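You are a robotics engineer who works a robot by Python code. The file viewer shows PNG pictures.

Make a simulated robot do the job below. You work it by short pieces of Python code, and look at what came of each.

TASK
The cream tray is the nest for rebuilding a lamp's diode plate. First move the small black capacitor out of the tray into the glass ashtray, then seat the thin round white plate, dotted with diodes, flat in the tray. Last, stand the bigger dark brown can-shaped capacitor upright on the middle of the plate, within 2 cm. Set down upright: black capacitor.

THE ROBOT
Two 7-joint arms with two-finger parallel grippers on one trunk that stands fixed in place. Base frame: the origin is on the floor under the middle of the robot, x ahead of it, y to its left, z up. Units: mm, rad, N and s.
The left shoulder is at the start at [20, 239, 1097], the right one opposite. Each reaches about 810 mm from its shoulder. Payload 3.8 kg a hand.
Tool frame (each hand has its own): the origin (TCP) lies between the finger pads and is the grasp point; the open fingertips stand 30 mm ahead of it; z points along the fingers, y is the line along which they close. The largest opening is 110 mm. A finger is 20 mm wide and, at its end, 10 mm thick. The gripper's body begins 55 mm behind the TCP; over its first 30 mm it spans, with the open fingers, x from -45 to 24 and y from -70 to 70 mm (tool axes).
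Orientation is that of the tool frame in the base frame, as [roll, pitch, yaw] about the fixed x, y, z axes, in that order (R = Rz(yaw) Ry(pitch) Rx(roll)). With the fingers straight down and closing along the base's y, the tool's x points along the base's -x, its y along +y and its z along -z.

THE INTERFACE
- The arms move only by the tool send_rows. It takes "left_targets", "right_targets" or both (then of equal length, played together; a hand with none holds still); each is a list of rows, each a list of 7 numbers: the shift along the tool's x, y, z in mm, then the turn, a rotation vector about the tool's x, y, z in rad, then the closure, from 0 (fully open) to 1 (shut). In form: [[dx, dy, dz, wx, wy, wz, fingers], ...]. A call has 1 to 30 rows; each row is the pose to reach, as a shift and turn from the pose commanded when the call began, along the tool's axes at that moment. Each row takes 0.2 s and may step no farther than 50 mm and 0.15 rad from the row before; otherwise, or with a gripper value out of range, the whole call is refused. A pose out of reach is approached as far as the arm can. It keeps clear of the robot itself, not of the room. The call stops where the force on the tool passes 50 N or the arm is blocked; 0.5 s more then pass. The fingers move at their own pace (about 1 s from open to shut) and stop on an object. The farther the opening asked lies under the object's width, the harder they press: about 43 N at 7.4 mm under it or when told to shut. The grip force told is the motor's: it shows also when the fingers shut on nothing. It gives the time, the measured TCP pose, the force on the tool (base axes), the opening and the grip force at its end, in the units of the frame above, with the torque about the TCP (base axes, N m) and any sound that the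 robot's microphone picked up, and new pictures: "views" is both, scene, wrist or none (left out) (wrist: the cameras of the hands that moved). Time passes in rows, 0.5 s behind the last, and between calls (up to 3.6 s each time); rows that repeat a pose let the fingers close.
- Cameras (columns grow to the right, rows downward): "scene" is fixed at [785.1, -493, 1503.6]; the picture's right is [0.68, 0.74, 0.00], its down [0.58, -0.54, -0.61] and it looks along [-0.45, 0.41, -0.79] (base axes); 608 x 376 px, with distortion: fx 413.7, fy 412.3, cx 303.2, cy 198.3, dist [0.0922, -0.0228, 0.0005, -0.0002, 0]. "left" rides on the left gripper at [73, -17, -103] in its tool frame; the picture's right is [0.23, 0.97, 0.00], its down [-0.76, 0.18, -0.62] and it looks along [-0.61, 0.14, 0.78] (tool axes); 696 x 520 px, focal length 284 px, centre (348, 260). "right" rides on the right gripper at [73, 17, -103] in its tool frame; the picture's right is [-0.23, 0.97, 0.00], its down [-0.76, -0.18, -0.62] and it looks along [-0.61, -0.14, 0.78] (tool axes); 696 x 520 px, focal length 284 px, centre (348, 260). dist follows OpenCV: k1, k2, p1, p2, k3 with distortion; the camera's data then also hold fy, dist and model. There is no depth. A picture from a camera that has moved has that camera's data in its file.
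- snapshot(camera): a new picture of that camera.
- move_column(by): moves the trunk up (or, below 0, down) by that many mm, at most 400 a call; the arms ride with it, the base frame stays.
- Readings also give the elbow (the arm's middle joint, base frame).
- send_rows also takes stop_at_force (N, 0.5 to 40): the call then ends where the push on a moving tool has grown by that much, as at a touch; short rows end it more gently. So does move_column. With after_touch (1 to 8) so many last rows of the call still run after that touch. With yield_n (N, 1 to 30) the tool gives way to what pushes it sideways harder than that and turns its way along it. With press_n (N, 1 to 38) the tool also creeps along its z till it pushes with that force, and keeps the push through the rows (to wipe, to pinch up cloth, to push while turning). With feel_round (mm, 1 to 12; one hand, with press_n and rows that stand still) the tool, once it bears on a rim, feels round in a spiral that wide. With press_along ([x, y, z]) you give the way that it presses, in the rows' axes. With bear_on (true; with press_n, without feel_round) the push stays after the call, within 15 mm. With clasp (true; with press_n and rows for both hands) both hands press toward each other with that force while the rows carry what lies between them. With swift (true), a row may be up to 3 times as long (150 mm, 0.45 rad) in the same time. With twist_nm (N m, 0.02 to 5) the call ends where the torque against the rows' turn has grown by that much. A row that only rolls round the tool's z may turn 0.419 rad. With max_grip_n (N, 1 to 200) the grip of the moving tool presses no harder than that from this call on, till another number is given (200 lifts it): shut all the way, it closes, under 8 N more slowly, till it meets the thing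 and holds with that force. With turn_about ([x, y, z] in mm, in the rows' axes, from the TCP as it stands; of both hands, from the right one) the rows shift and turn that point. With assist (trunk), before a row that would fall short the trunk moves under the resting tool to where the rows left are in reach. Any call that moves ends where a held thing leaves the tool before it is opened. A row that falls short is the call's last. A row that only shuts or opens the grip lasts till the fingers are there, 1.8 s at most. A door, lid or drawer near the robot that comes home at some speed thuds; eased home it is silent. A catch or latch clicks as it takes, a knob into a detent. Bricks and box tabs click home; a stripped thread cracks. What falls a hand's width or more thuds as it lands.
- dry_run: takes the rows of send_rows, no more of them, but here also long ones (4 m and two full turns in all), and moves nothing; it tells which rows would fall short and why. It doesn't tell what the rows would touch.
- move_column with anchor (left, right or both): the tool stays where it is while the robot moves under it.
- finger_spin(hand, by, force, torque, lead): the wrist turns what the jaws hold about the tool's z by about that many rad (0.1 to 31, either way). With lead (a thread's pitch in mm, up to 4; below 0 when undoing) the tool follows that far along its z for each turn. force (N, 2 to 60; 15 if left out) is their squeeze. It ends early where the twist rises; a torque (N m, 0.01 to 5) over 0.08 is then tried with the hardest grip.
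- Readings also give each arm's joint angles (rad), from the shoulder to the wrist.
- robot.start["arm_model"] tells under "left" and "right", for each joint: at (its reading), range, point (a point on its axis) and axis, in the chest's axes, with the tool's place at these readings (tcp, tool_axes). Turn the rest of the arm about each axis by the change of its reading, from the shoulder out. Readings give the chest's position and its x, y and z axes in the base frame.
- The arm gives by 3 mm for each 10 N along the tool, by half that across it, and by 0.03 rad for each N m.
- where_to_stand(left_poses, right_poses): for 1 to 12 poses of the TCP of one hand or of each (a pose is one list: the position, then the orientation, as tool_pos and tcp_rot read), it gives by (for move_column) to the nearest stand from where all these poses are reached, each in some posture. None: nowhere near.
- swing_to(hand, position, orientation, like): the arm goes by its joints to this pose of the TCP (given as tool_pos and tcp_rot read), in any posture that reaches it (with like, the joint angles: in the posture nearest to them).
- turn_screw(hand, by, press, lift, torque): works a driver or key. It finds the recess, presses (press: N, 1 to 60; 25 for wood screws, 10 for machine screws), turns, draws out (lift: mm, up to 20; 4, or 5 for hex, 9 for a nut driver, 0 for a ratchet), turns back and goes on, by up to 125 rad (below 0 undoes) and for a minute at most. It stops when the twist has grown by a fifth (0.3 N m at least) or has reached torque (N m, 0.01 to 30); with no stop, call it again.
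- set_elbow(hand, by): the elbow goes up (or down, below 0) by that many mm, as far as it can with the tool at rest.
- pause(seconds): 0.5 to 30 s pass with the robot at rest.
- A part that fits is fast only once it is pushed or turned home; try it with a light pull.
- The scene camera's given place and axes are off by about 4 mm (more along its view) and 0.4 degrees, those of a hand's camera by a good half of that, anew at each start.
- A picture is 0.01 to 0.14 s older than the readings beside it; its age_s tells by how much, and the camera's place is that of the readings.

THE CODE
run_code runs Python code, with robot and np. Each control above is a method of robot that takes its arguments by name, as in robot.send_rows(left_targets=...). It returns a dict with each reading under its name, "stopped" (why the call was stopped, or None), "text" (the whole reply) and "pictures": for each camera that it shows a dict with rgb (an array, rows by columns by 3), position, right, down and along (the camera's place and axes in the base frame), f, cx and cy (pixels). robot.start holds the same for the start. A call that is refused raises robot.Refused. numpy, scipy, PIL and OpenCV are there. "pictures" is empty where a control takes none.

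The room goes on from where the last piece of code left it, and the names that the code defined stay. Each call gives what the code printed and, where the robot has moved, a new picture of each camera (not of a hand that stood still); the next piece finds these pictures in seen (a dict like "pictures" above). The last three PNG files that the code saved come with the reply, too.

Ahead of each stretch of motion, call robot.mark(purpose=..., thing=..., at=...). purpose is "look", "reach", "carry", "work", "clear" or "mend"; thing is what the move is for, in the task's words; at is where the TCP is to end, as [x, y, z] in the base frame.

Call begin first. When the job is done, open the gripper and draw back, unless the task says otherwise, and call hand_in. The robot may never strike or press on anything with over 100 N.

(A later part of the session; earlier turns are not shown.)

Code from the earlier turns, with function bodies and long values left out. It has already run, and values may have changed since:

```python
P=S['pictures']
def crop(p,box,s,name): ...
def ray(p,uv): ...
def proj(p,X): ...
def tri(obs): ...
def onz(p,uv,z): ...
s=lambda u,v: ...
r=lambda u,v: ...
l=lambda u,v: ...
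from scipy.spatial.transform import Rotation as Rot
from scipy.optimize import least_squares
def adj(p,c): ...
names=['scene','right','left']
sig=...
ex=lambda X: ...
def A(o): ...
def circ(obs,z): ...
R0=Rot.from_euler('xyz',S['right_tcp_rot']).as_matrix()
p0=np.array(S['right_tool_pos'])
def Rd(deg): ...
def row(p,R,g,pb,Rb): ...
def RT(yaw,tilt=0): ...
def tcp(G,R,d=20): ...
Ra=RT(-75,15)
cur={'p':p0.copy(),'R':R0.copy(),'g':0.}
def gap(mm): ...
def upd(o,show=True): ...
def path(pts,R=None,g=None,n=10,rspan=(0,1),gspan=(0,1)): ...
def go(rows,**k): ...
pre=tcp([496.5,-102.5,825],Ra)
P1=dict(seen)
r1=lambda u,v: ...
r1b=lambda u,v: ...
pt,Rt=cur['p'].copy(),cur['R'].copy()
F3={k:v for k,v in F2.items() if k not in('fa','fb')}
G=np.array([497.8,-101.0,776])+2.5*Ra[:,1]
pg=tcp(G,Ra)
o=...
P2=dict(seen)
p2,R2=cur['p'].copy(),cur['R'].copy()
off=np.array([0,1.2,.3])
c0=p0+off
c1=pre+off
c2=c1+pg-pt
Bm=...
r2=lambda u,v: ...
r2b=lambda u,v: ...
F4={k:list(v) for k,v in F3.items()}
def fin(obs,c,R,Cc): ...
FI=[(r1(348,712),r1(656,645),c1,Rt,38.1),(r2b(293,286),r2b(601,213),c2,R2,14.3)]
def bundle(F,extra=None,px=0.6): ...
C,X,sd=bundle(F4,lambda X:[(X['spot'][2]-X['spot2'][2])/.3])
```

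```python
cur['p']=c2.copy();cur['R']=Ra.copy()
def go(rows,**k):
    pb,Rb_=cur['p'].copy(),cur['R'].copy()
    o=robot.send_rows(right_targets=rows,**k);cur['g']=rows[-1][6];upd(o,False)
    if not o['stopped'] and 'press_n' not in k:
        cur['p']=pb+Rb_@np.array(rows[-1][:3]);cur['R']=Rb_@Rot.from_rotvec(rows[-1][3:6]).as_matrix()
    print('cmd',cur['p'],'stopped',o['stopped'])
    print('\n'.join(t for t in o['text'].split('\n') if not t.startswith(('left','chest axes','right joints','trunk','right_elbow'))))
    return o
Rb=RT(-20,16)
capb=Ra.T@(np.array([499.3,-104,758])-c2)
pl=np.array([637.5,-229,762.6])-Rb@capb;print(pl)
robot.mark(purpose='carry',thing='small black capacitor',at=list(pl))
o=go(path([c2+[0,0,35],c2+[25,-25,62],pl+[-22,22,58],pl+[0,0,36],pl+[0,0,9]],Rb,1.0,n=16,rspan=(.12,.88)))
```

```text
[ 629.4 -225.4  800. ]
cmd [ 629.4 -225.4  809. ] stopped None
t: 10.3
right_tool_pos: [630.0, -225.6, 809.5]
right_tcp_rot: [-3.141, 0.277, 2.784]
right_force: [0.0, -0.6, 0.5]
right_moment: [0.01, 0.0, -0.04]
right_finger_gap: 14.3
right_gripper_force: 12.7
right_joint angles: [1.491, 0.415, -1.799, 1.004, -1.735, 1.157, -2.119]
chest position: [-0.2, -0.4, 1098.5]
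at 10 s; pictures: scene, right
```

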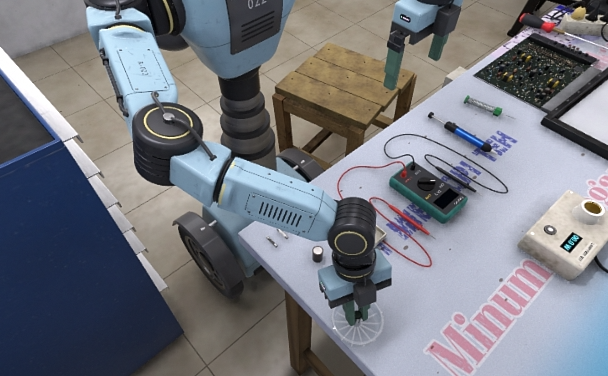

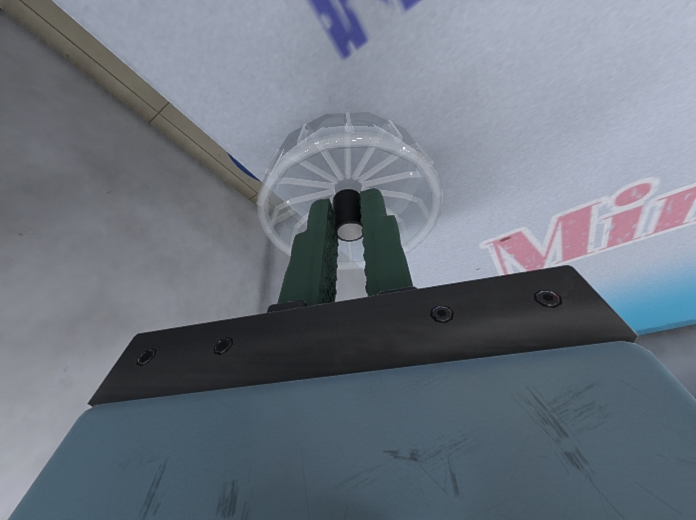

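```python
P3=dict(seen);c3=cur['p'].copy();R3=cur['R'].copy()
def down(mm,step,g=None):
    n=int(np.ceil(mm/step));g=cur['g'] if g is None else g
    return [[float(v) for v in row(cur['p']-[0,0,mm*i/n],cur['R'],g,cur['p'],cur['R'])] for i in range(1,n+1)]
o=go(down(17,1.7),stop_at_force=2.5,views='wrist')
crop(o['pictures']['right'],(245,100,455,290),5,'r.png')
```

```text
cmd [ 630.8 -226.3  798.6] stopped stopped in row 8 (right hand): the force on the tool changed by as much as was asked; the commanded pose now lies on the row's line, as far along as the tool got
t: 12.5
right_tool_pos: [630.8, -226.3, 798.6]
right_tcp_rot: [-3.141, 0.277, 2.784]
right_force: [0.1, 0.1, 0.5]
right_moment: [-0.02, -0.02, 0.03]
right_finger_gap: 14.3
right_gripper_force: 12.5
right_joint angles: [1.47, 0.405, -1.801, 0.979, -1.74, 1.14, -2.124]
chest position: [-0.2, -0.5, 1098.5]
stopped in row 8 (right hand): the force on the tool changed by as much as was asked; the commanded pose now lies on the row's line, as far along as the tool got
at 12 s; pictures: scene, right, r.png
```

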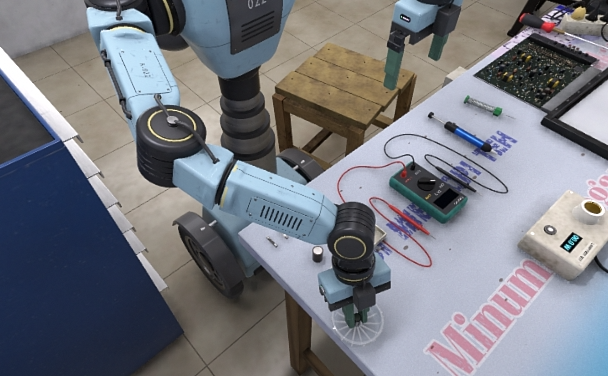

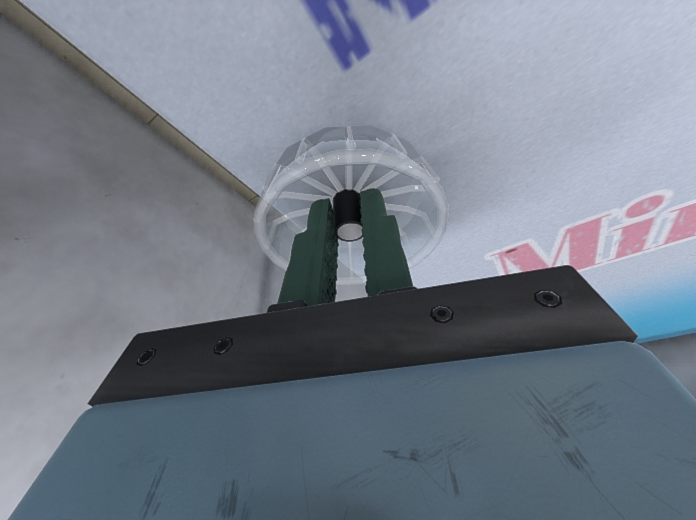

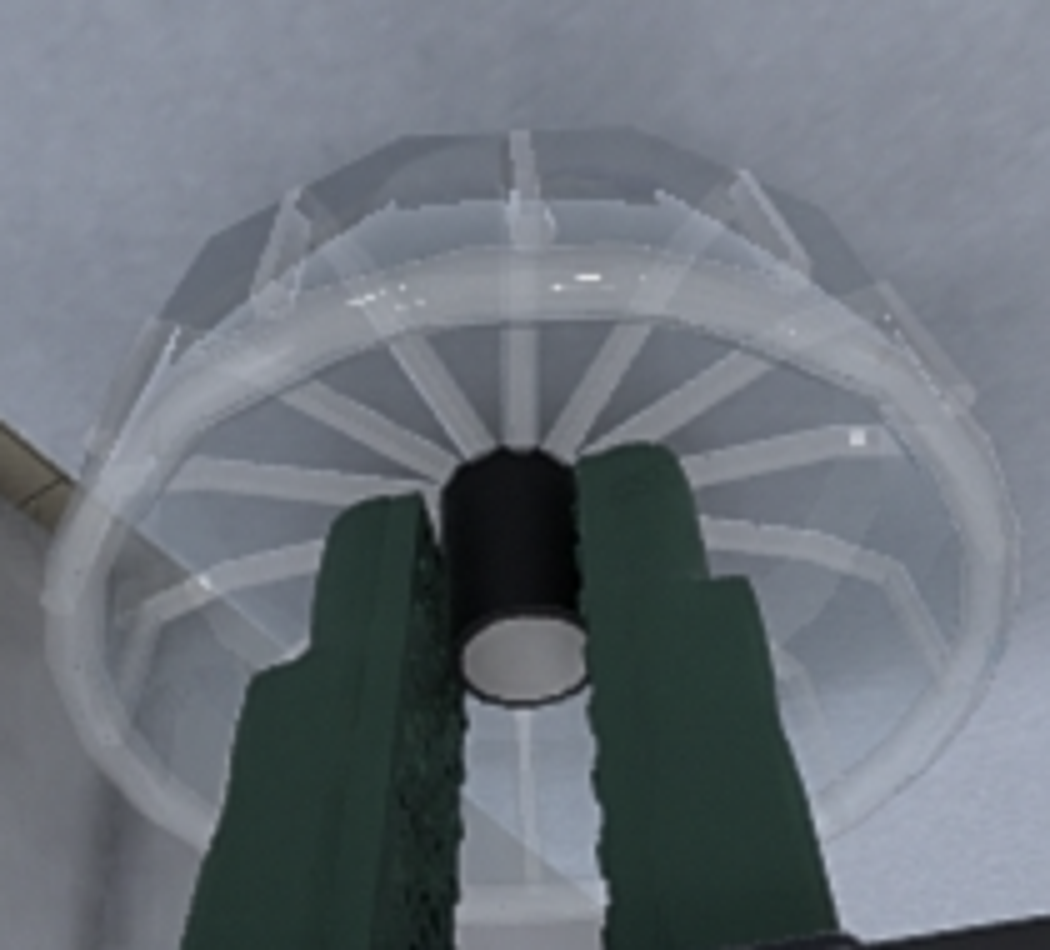

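```python
cur['p']=np.array([c3[0],c3[1],798.6]);cur['R']=R3.copy()
b=cur['p'].copy()
robot.mark(purpose='clear',thing='small black capacitor',at=list(b+[0,0,45]))
o=go([[0,0,0,0,0,0,gap(32)]])
Rc=RT(-25,0)
pp=np.array([542,-173.1,812])
robot.mark(purpose='reach',thing='thin round white diode plate',at=[542,-173.1,786])
o=go(path([b+[0,0,30],b+[-14,9,50],pp+[16,-10,32],pp],Rc,gap(54),n=12,rspan=(.2,.9),gspan=(.25,.8)))
P4=o
```

```text
cmd [ 629.4 -225.4  798.6] stopped None
t: 13.0
right_tool_pos: [630.8, -226.3, 798.5]
right_tcp_rot: [-3.141, 0.277, 2.784]
right_force: [-0.5, 0.6, -0.3]
right_mean force: [-0.1, -0.16, 0.25]
right_moment: [0.01, -0.01, 0.01]
right_finger_gap: 32.3
right_gripper_force: 0.0
right_joint angles: [1.47, 0.405, -1.801, 0.979, -1.74, 1.14, -2.124]
chest position: [-0.2, -0.5, 1098.5]
cmd [ 542.  -173.1  812. ] stopped None
t: 15.7
right_tool_pos: [543.0, -172.5, 811.5]
right_tcp_rot: [3.139, -0.001, 2.7]
right_force: [-0.4, -0.8, -0.5]
right_moment: [0.01, 0.01, 0.01]
right_finger_gap: 53.8
right_gripper_force: 0.1
right_joint angles: [1.491, 0.475, -1.749, 1.265, -1.576, 1.342, -1.904]
chest position: [-0.2, -0.5, 1098.5]
at 16 s; pictures: scene, right
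```

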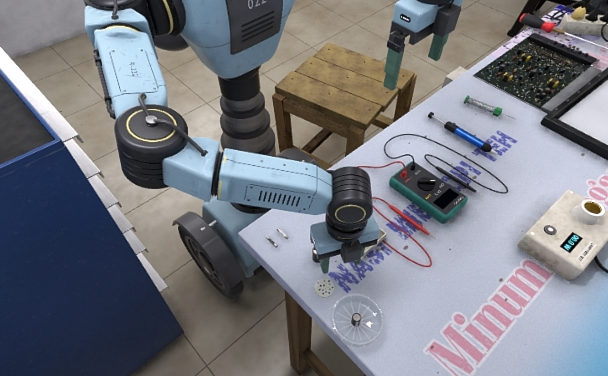

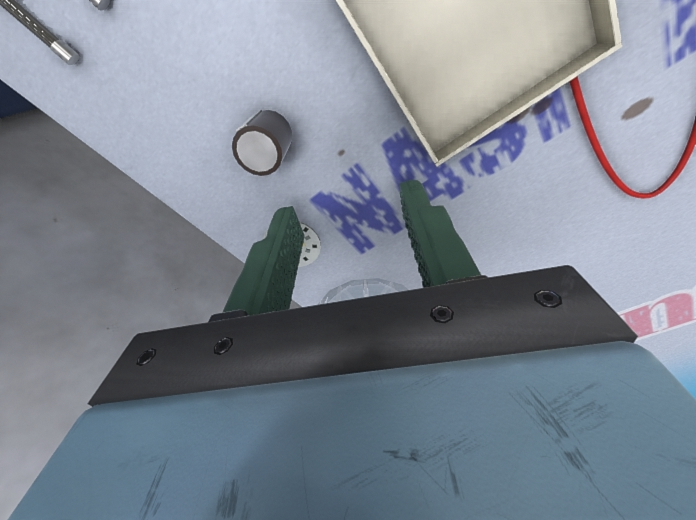

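```python
P4=dict(seen);c4=cur['p'].copy();R4=cur['R'].copy()
for Q in(P3,P4):
    for k in Q:Q[k]['name']=k
L=robot.snapshot(camera='left')['pictures']['left'];L['name']='left'
S2=robot.snapshot(camera='scene')['pictures']['scene'];S2['name']='scene'
n=onz(*A((P4['scene'],(324,288))),757.2);print(n)
for nm,Q in(('1',P1),('2',P2),('3',P3),('4',P4)):
    print(nm,proj(adj(Q['right'],C['right']),[X['plate'],n]))
crop(S2,(295,240,395,355),8,'s.png')
crop(P4['right'],(215,95,465,320),4,'r.png')
crop(L,(60,20,300,230),4,'l.png')
```

```text
[ 548.3 -223.4  757.2]
1 [[394.2 221.7]
 [392.1 257. ]]
2 [[400.7 268.8]
 [397.3 300.5]]
3 [[ 318.3 -157.7]
 [ 216.1    8. ]]
4 [[349.1 189.9]
 [296.9 239.5]]
at 16 s; pictures: s.png, r.png, l.png
```

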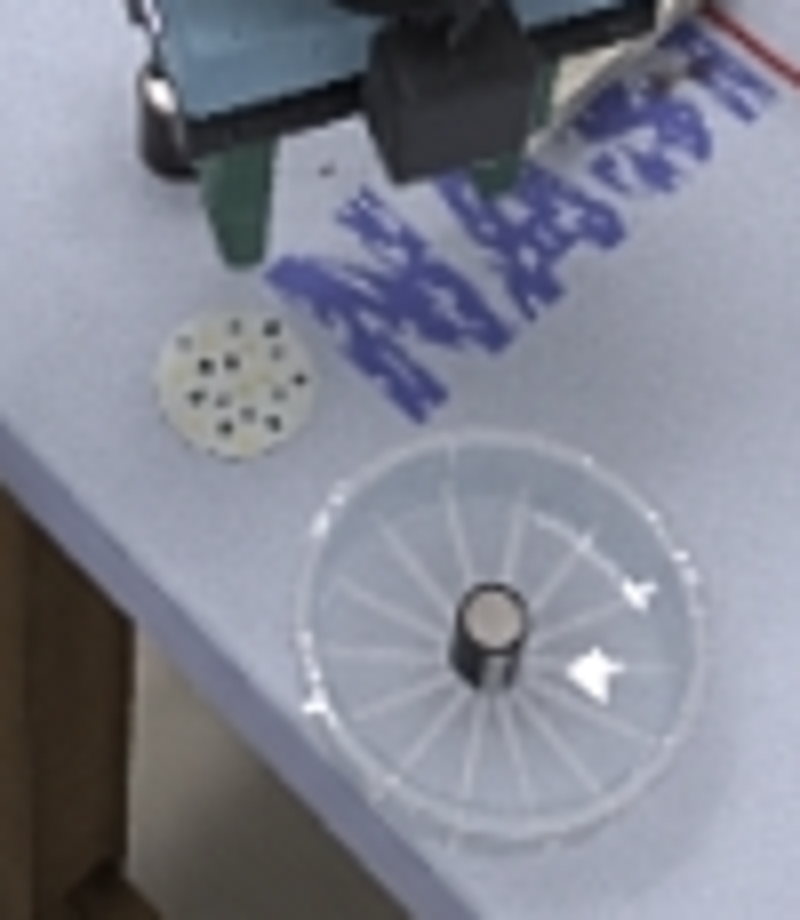

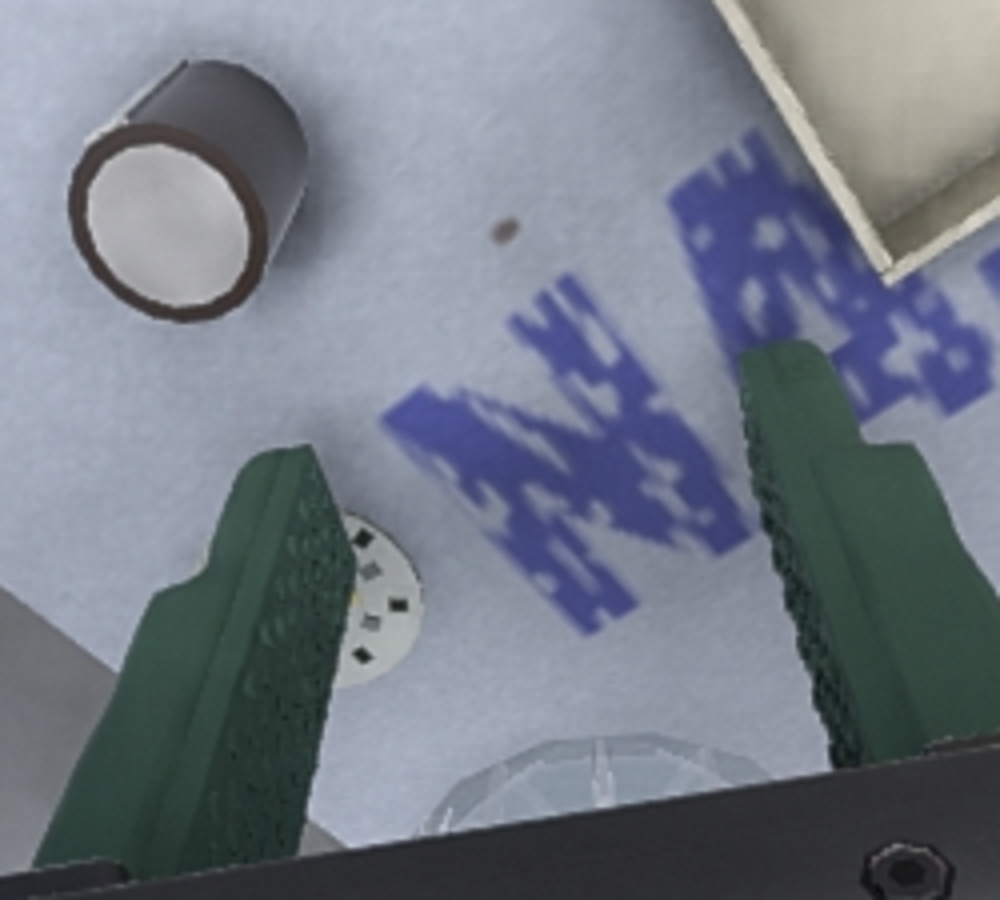

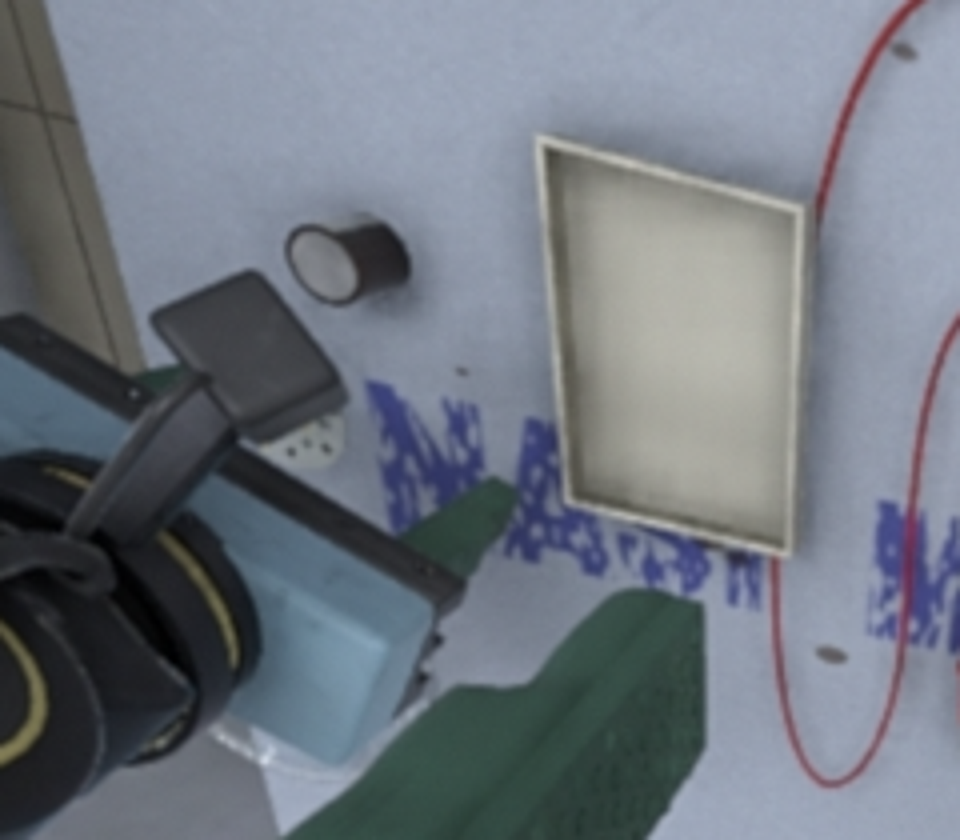

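```python
print(R4.T@(P4['right']['position']-c4), R3.T@(P3['right']['position']-c3))
print(np.round(1000*Rot.from_matrix(R4.T@np.stack([P4['right'][k] for k in('right','down','along')],1)).as_rotvec()))
r4=lambda u,v:(P4['right'],(215+u/4,95+v/4))
s2=lambda u,v:(S2,(295+u/8,240+v/8))
F5={k:list(v) for k,v in F4.items()}
F5['bigtop'].append(r4(169,224));F5['spot2'].append(r4(505,231));F5['c4'].append(r4(890,277));F5['spot'].append((P4['right'],(637,108.5)))
C,X,sd=bundle(F5,lambda X:[(X['spot'][2]-X['spot2'][2])/.3])
for k in X: print(k,X[k],sd[k])
z=X['spot2'][2]+1.6
print(circ([s2(157,385),s2(319,385),s2(237,311),s2(236,459)],z))
print(circ([r4(345,512),r4(395,545),r4(423,600),r4(405,657),r4(340,688),r4(205,562)],z))
print('big',onz(*A(r4(169,224)),X['bigtop'][2]),'spot2',onz(*A(r4(505,231)),X['spot2'][2]))
print('fing',fin(r4(310,445),c4,R4,C['right']),fin(r4(741,353),c4,R4,C['right']))
print('edge',onz(*A(r4(0,585)),z),onz(*A(r4(115,675)),z),onz(*A(s2(0,420)),z),onz(*A(s2(470,905)),z))
```

```text
[  73.9   17.  -103.2] [  71.8   18.7 -103.4]
[-483. -603. 1726.]
cost 27.38132654233484 115 prior [-0.3 -0.4 -0.5  0.6 -0.3  0.1 -0.1  1.3 -0.5 -2.1 -1.  -0.2 -0.2  0.2
  1.   0.1  0.4  0.6]
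smalltop [ 499.3 -103.4  783.9] [0.4 0.6 1.5]
bigtop [ 491.  -185.3  788.2] [0.4 0.5 1.5]
plate [ 541.9 -172.2  759.1] [0.7 0.7 1.8]
c1 [ 445.1 -125.3  771.3] [0.4 0.6 1.4]
c2 [445.  -46.7 775.1] [0.5 0.5 1.5]
c3 [553.9 -46.7 775.7] [0.5 0.5 1.5]
c4 [ 553.7 -124.6  772.7] [0.4 0.4 1.4]
ashfloor [ 638.8 -228.6  764.6] [0.9 0.8 1.9]
spot [598.  -32.  757.9] [0.4 0.4 1.3]
spot2 [ 522.3 -163.   757.9] [0.4 0.4 1.3]
(array([ 549.2, -221.3]), np.float64(39.150712953195374))
(array([ 550.3, -228.5]), np.float64(38.487333580625574))
big [ 490.9 -185.2  788.2] spot2 [ 522.3 -163.   757.9]
fing [  8.5 -29.   30. ] [ 8.2 28.4 30. ]
edge [ 514.6 -267.5  759.5] [ 539.5 -268.2  759.5] [ 516.9 -270.2  759.5] [ 670.9 -270.1  759.5]
at 16 s; pictures: none, as the robot has not moved
```

```python
for a,b in(((268,270),(382,420)),((420,422),(587,634)),((299,380),(398,605)),((273,424),(362,655)),((272,328),(363,538)),((326,170),(505,231))):
    print(onz(*A(s2(*a)),758.5),onz(*A(r4(*b)),758.5),tri([A(s2(*a)),A(r4(*b))]))
o=robot.snapshot(camera='right');R5=o['pictures']['right'];R5['name']='right';print(o['text'])
S3=robot.snapshot(camera='scene')['pictures']['scene'];S3['name']='scene'
crop(R5,(215,95,465,320),4,'r.png');crop(S3,(295,240,395,355),8,'s.png');crop(P4['scene'],(295,240,395,355),8,'s0.png')
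```

```text
[ 532.1 -193.9  758.5] [ 532.6 -195.9  758.5] (array([ 532.4, -194.9,  760.3]), [0.4, 0.4])
[ 585.7 -195.5  758.5] [ 585.7 -196.   758.5] (array([ 585.6, -195.8,  758.8]), [0.2, 0.2])
[ 558.2 -209.3  758.5] [ 560.2 -217.9  758.5] (array([ 558.6, -213. ,  764.9]), [2.0, 2.0])
[ 562.1 -222.1  758.5] [ 564.4 -230.5  758.5] (array([ 562.6, -225.4,  764.7]), [1.7, 1.7])
[ 544.  -204.3  758.5] [ 546.4 -213.1  758.5] (array([ 544.9, -208.2,  765.7]), [1.7, 1.7])
[ 522.1 -163.   758.5] [ 522.1 -162.9  758.5] (array([ 522.1, -163. ,  758.4]), [0.1, 0.1])
taken
at 16 s; pictures: r.png, s.png, s0.png
```

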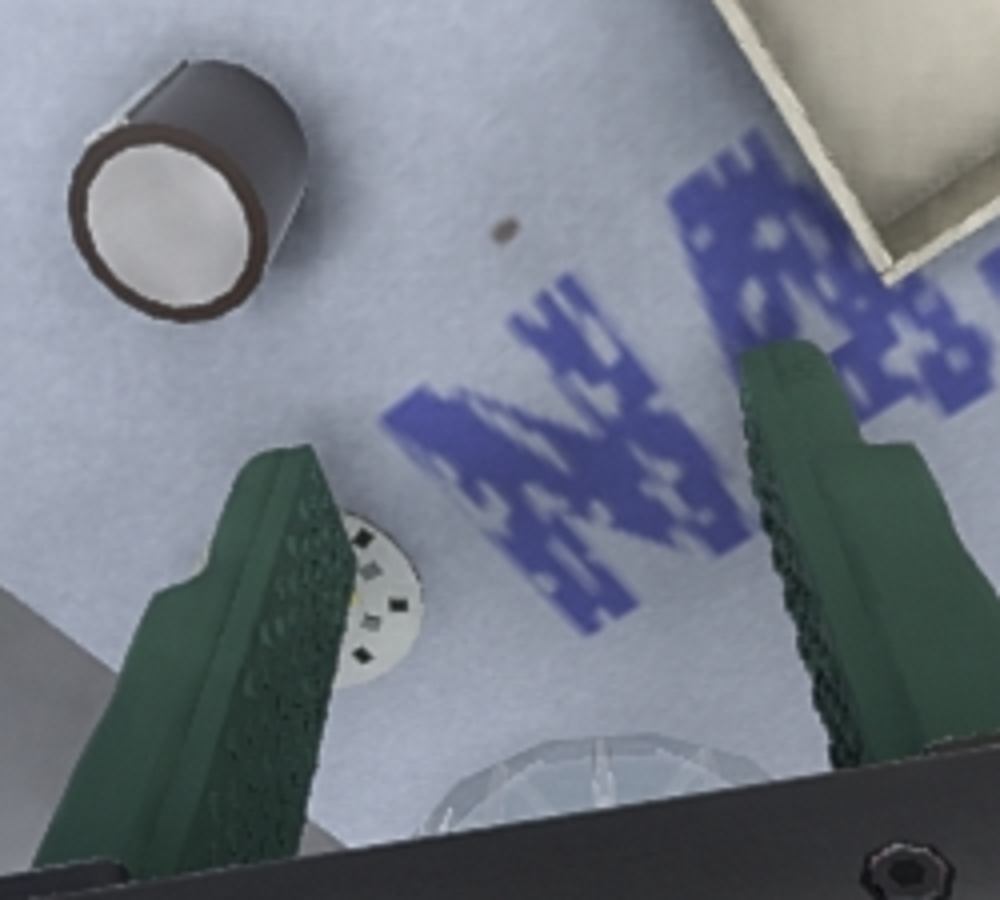

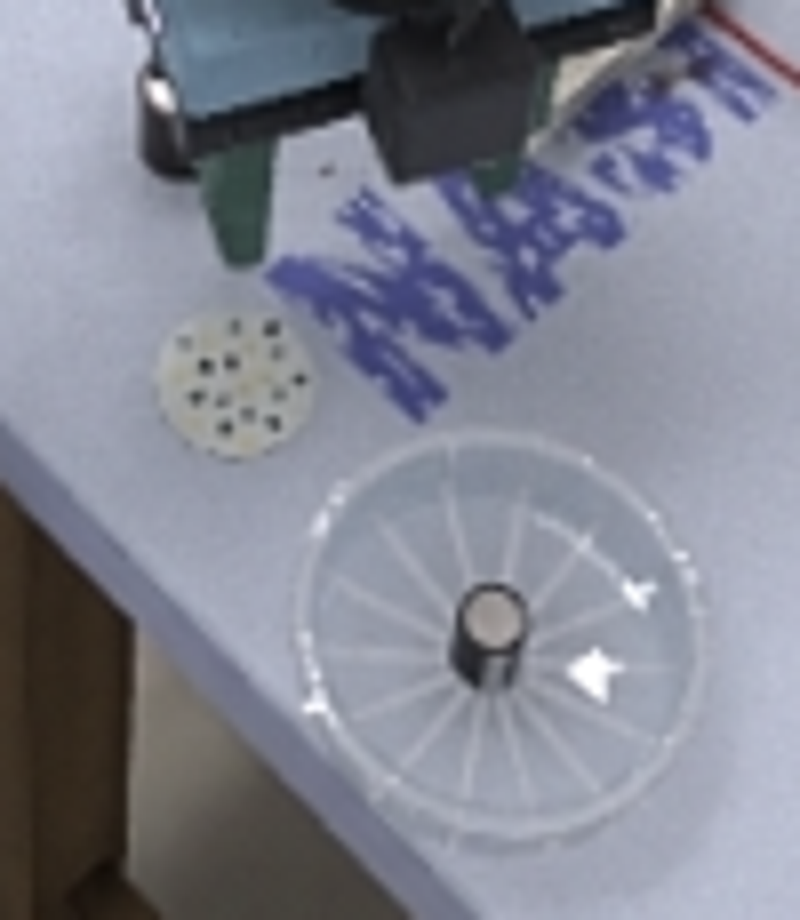

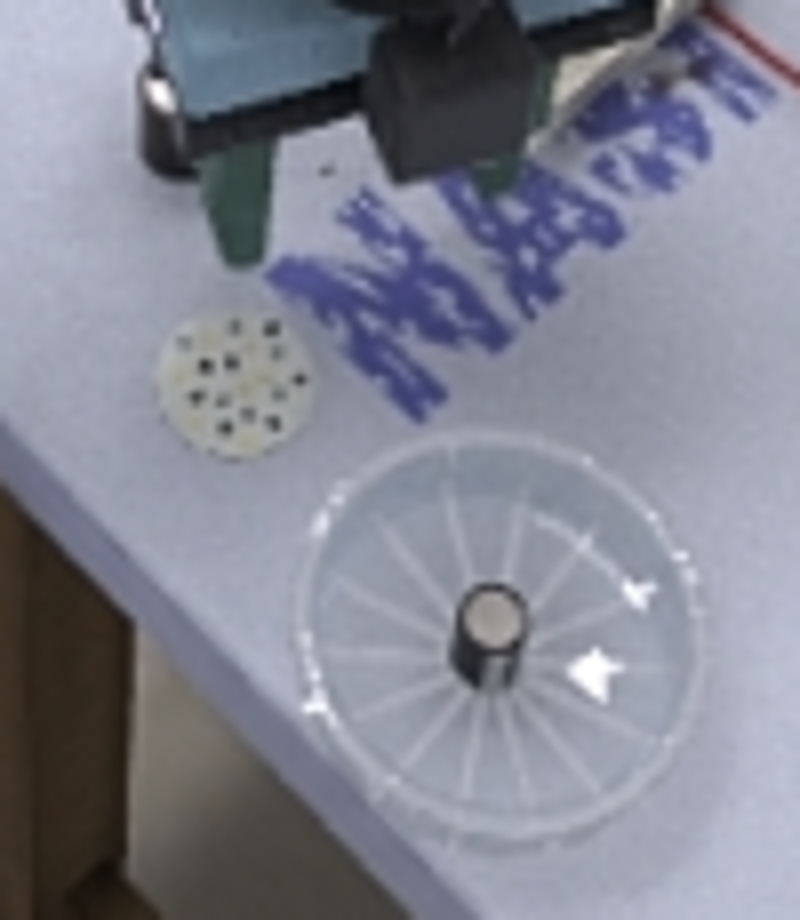

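```python
print([ (q['name'],q['age_s']) for q in (P4['scene'],P4['right'],R5,S3,L)])
o=robot.pause(seconds=0.5);print(o['t'],o.get('sound'),o['stopped'])
R6=robot.snapshot(camera='right')['pictures']['right'];R6['name']='right'
S4=robot.snapshot(camera='scene')['pictures']['scene'];S4['name']='scene'
crop(R6,(215,95,465,320),4,'r.png');crop(S4,(295,240,395,355),8,'s.png')
```

```text
[('scene', 0.123), ('right', 0.099), ('right', 0.099), ('scene', 0.123), ('left', 0.112)]
16.2 None None
at 16 s; pictures: scene, r.png, s.png
```

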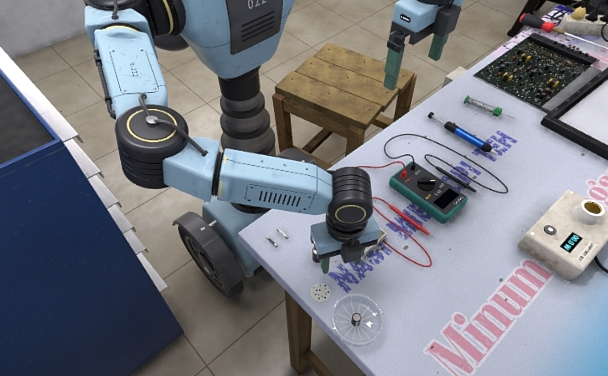

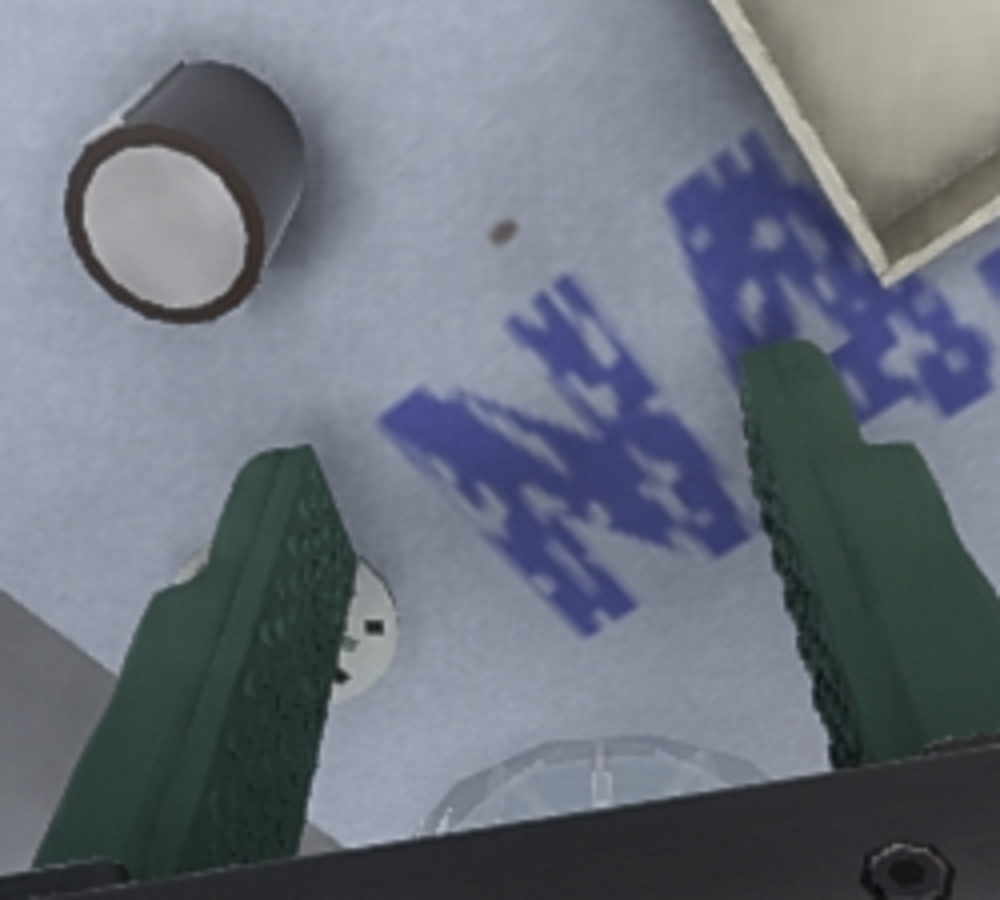

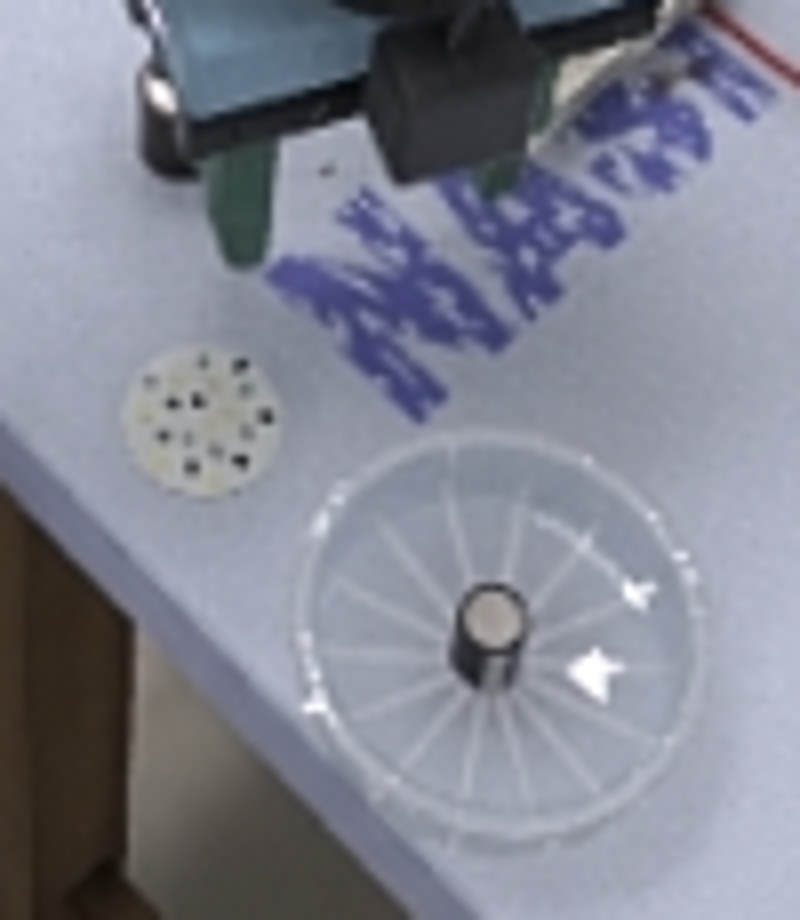

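```python
r6=lambda u,v:(R6,(215+u/4,95+v/4))
s4=lambda u,v:(S4,(295+u/8,240+v/8))
print(R6['age_s'],S4['age_s'],R6['position'],P4['right']['position'])
print(circ([s4(123,421),s4(285,421),s4(203,345),s4(203,497)],z))
print(circ([r6(358,555),r6(385,585),r6(398,625),r6(380,680),r6(337,705),r6(173,583),r6(208,546)],z))
for a,b in(((265,416),(374,627)),((240,461),(339,676)),((326,170),(503,232))):
    print(onz(*A(s4(*a)),759),onz(*A(r6(*b)),759))
```

```text
0.11 0.101 [ 482.3 -126.4  915.3] [ 482.2 -126.5  915.2]
(array([ 550.3, -233.9]), np.float64(39.21495627751214))
(array([ 550.9, -235.5]), np.float64(39.76989509040567))
[ 559.4 -222.2  759. ] [ 561.1 -224.1  759. ]
[ 563.6 -234.8  759. ] [ 565.3 -236.9  759. ]
[ 522.3 -163.3  759. ] [ 522.1 -163.   759. ]
at 16 s; pictures: none, as the robot has not moved
```

```python
Rc=RT(-35,0)
pp=np.array([550.5,-234.7,796])
robot.mark(purpose='reach',thing='thin round white diode plate',at=[550.5,-234.7,788])
o=go(path([pp+[-1.5,11,12],pp],Rc,gap(50),n=7))
P5=o
```

```text
cmd [ 550.5 -234.7  796. ] stopped None
t: 18.0
right_tool_pos: [551.8, -236.1, 794.9]
right_tcp_rot: [3.136, -0.002, 2.527]
right_force: [-0.1, 0.1, -0.3]
right_moment: [0.03, 0.03, 0.03]
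right_finger_gap: 51.2
right_gripper_force: 0.1
right_joint angles: [1.457, 0.571, -1.747, 1.215, -1.576, 1.312, -1.874]
chest position: [-0.2, -0.6, 1098.5]
at 18 s; pictures: scene, right
```

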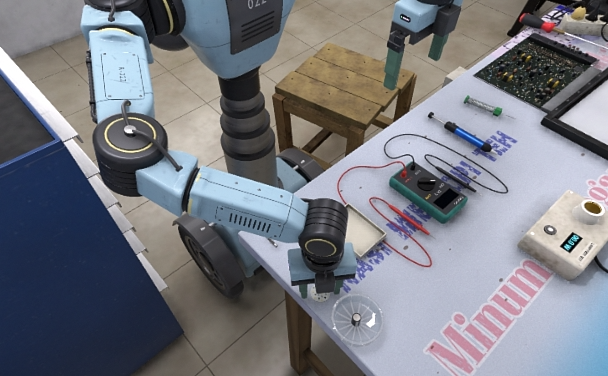

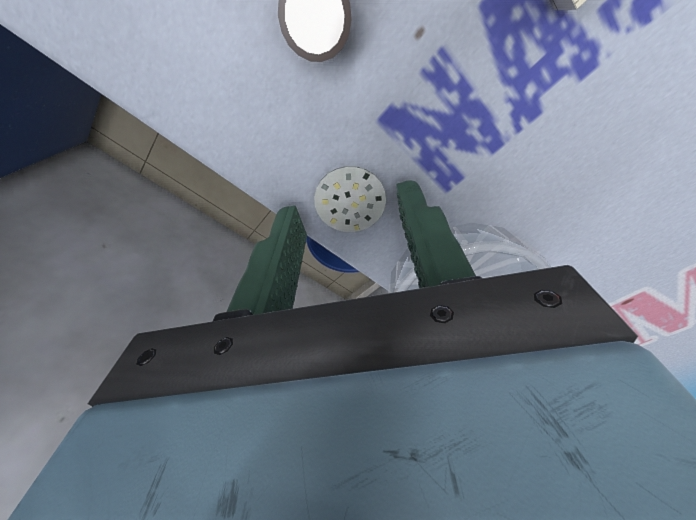

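```python
P5=dict(seen);c5=cur['p'].copy();R5_=cur['R'].copy()
for k in P5:P5[k]['name']=k
crop(P5['right'],(270,150,440,260),6,'r.png')
q=adj(P5['right'],C['right'])
Bn=Bm.mean().as_matrix()
def toolof(p):
    R=np.stack([p[k] for k in('right','down','along')],1)@Bn.T
    return p['position']-R@np.array([73.3,17,-102.8]),R
tp,tR=toolof(P5['right']);print(tp,np.round(Rot.from_matrix(tR).as_euler('xyz')*1000))
print('spot2',tri([A((P5['right'],(419,33.5))),A(r6(503,232))]), onz(q,(419,33.5),758))
for zz in (756,758,760):
    cc,d=circ([(P5['right'],uv) for uv in((314,199),(386,199),(350,166),(350,232))],zz);print(zz,cc,d,tR.T@(np.r_[cc,zz]-tp))
print(fin((P5['right'],(295,206)),tp,tR,C['right']),fin((P5['right'],(397,184)),tp,tR,C['right']))
```

```text
[ 551.5 -235.5  794.2] [3139.   -2. 2528.]
spot2 (array([ 522.5, -162.9,  759.1]), [0.4, 0.4]) [ 523.1 -162.6  758. ]
756 [ 551.8 -235. ] 40.087945222765164 [-0.   0.4 38.2]
758 [ 551.1 -234.3] 39.53015946410193 [ 1.   0.7 36.2]
760 [ 550.4 -233.5] 38.972373705422285 [ 2.   0.9 34.2]
[  8.3 -27.6  30. ] [ 8.3 26.6 30. ]
at 18 s; pictures: r.png
```

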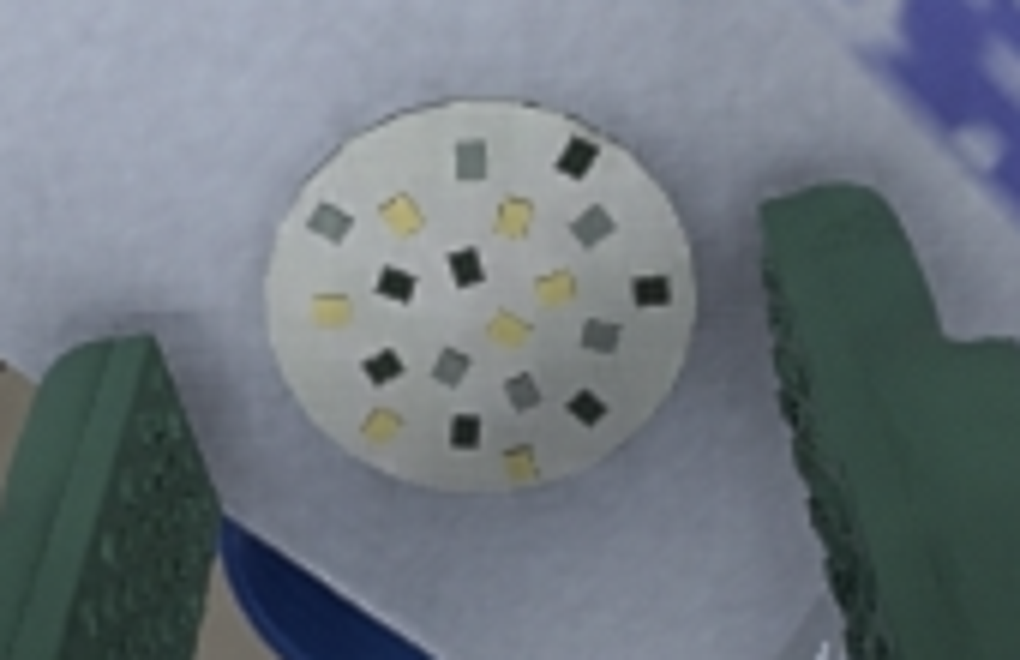

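```python
rows=[[min(i/3,1)*1.0,min(i/3,1)*1.0,1.2*i,min(i/3,1)*0.003,0,0,cur['g']] for i in range(1,14)]
o=go(rows,stop_at_force=3,views='wrist')
crop(o['pictures']['right'],(270,150,440,260),6,'r.png');print(toolof(o['pictures']['right'])[0])
```

```text
cmd [ 551.5 -233.1  786.5] stopped stopped in row 10 (right hand): the force on the tool changed by as much as was asked; the commanded pose now lies on the row's line, as far along as the tool got
t: 20.6
right_tool_pos: [551.5, -233.1, 786.5]
right_tcp_rot: [-3.138, -0.002, 2.527]
right_force: [0.1, 0.2, -0.5]
right_moment: [0.02, -0.02, -0.01]
right_finger_gap: 51.2
right_gripper_force: 0.1
right_joint angles: [1.445, 0.555, -1.751, 1.197, -1.581, 1.307, -1.874]
chest position: [-0.3, -0.5, 1098.5]
stopped in row 10 (right hand): the force on the tool changed by as much as was asked; the commanded pose now lies on the row's line, as far along as the tool got
[ 551.5 -232.3  788.3]
at 21 s; pictures: scene, right, r.png
```

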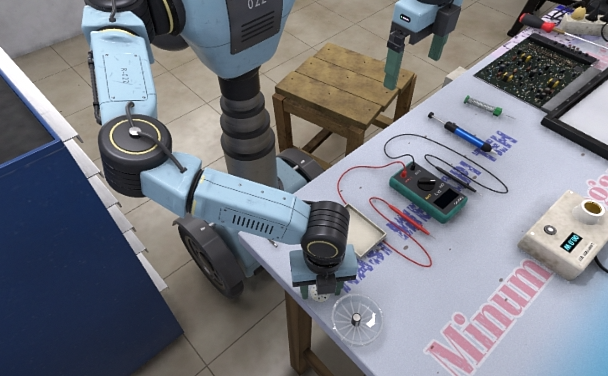

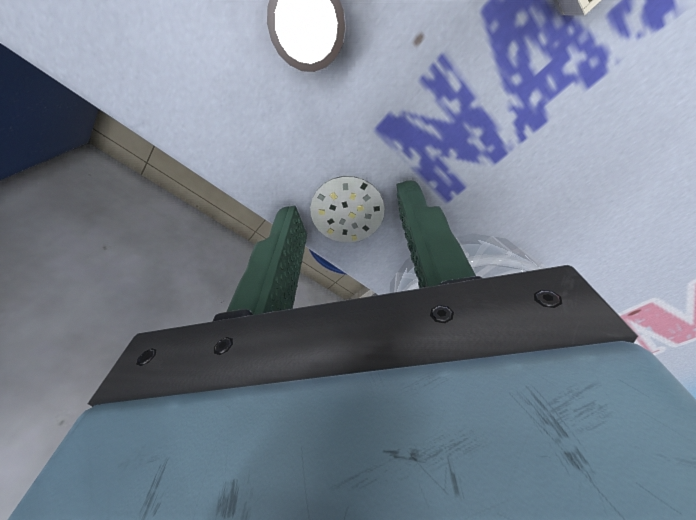

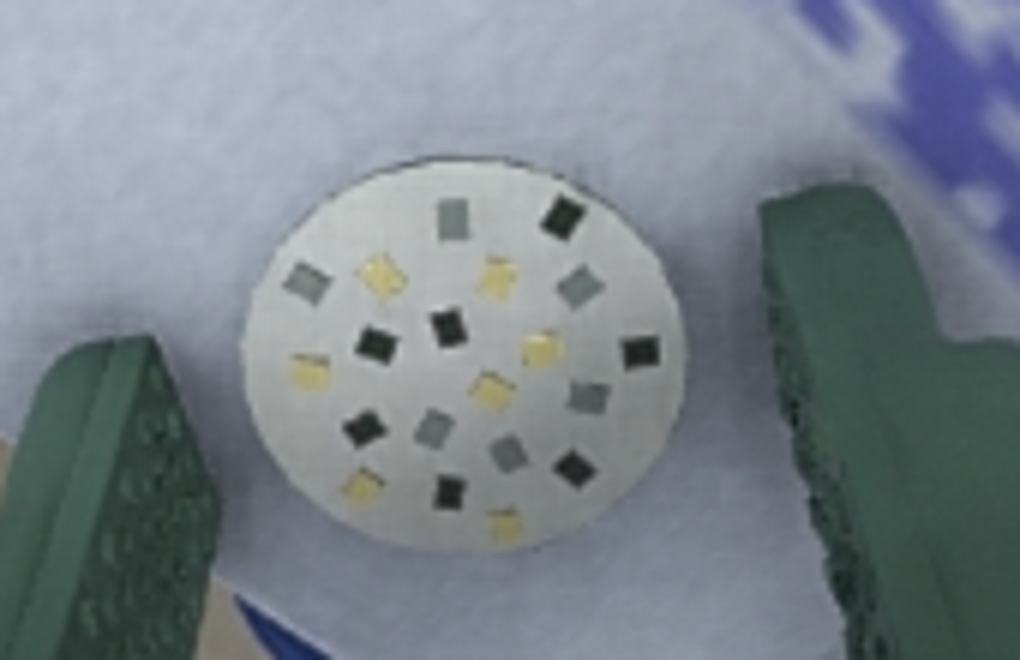

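```python
g=cur['g']
o=go([[0,0,0,0,0,0,g]]*2+[[0,0,0,0,0,0,1.0]],press_n=2.5,max_grip_n=18,views='wrist')
crop(o['pictures']['right'],(270,150,440,260),6,'r.png');print(toolof(o['pictures']['right'])[0])
```

```text
cmd [ 550.9 -232.6  787. ] stopped None
t: 22.1
right_tool_pos: [550.9, -232.6, 787.0]
right_tcp_rot: [-3.141, 0.001, 2.527]
right_force: [-2.6, -1.4, 2.7]
right_mean force: [-0.32, 0.22, 2.3]
right_moment: [0.01, 0.0, 0.05]
right_finger_gap: 37.9
right_gripper_force: 16.0
right_joint angles: [1.443, 0.559, -1.751, 1.201, -1.583, 1.304, -1.873]
chest position: [-0.6, -0.5, 1098.6]
[ 551.5 -234.3  787. ]
at 22 s; pictures: scene, right, r.png
```

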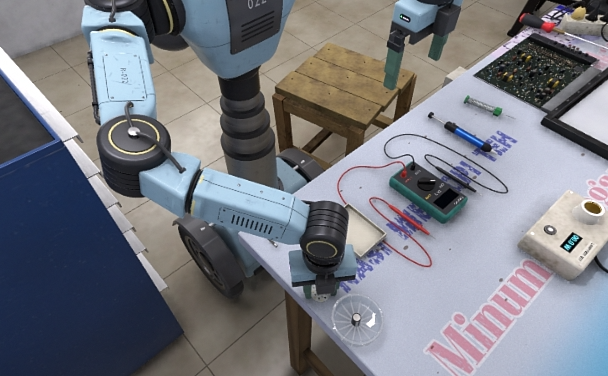

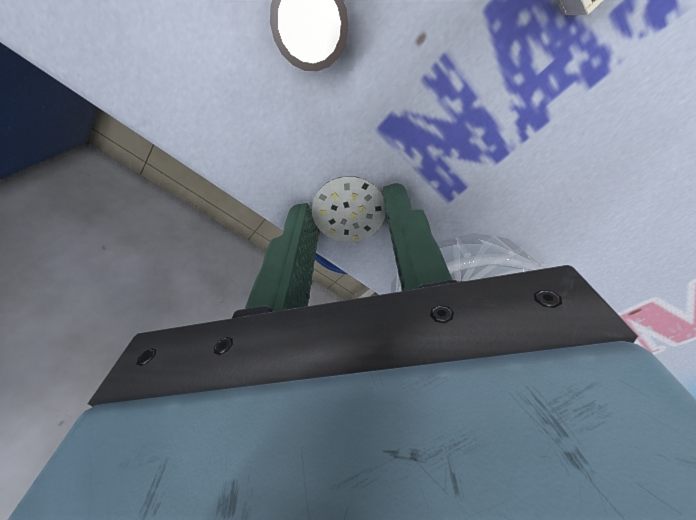

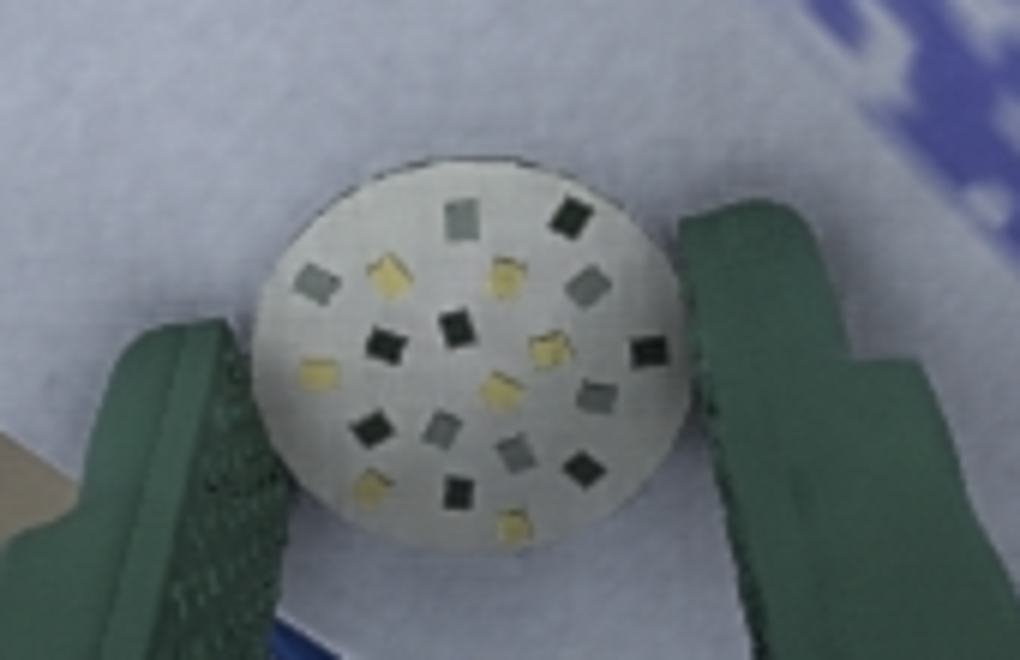

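```python
cur['p']=np.array([551.2,-233.4,786.6]);cur['R']=RT(-35,0)
b=cur['p'].copy()
Rx=Rot.from_euler('x',2.5,degrees=True).as_matrix()
Re=Rx@RT(-75,0)
tc=np.array([499.5,-86,791.])
robot.mark(purpose='carry',thing='thin round white diode plate',at=list(tc))
o=go(path([b+[0,0,28],b+[-6,24,52],tc+[8,-24,48],tc+[0,0,28],tc+[0,0,8]],Re,1.0,n=16,rspan=(.12,.88)))
```

```text
cmd [499.5 -86.  799. ] stopped None
t: 25.5
right_tool_pos: [500.4, -87.2, 798.0]
right_tcp_rot: [3.131, -0.041, 1.835]
right_force: [-0.4, -0.6, -0.7]
right_moment: [0.03, 0.0, 0.01]
right_finger_gap: 38.0
right_gripper_force: 16.7
right_joint angles: [1.45, 0.374, -1.73, 1.393, -1.627, 1.316, -0.801]
chest position: [-0.2, -0.5, 1098.5]
at 26 s; pictures: scene, right
```

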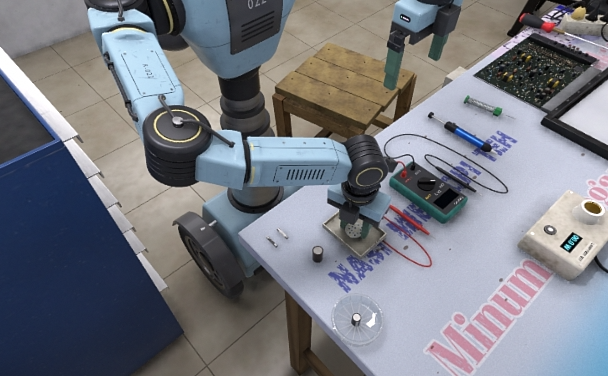

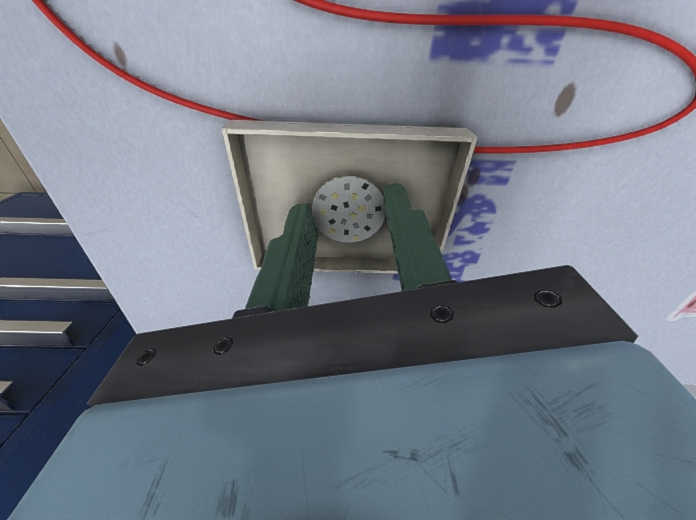

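```python
P6=dict(seen);c6=cur['p'].copy()
o=go(down(14,1.2),stop_at_force=2.5,views='wrist')
crop(o['pictures']['right'],(210,110,490,300),4,'r.png');print(toolof(o['pictures']['right'])[0])
```

```text
cmd [500.  -86.  792.1] stopped stopped in row 8 (right hand): the force on the tool changed by as much as was asked; the commanded pose now lies on the row's line, as far along as the tool got
t: 27.6
right_tool_pos: [500.0, -86.0, 792.1]
right_tcp_rot: [3.131, -0.041, 1.835]
right_force: [-0.1, -0.5, 1.3]
right_moment: [0.05, -0.02, 0.03]
right_finger_gap: 38.0
right_gripper_force: 16.9
right_joint angles: [1.438, 0.37, -1.733, 1.389, -1.634, 1.307, -0.799]
chest position: [-0.3, -0.5, 1098.6]
stopped in row 8 (right hand): the force on the tool changed by as much as was asked; the commanded pose now lies on the row's line, as far along as the tool got
[498.8 -86.4 793.6]
at 28 s; pictures: scene, right, r.png
```

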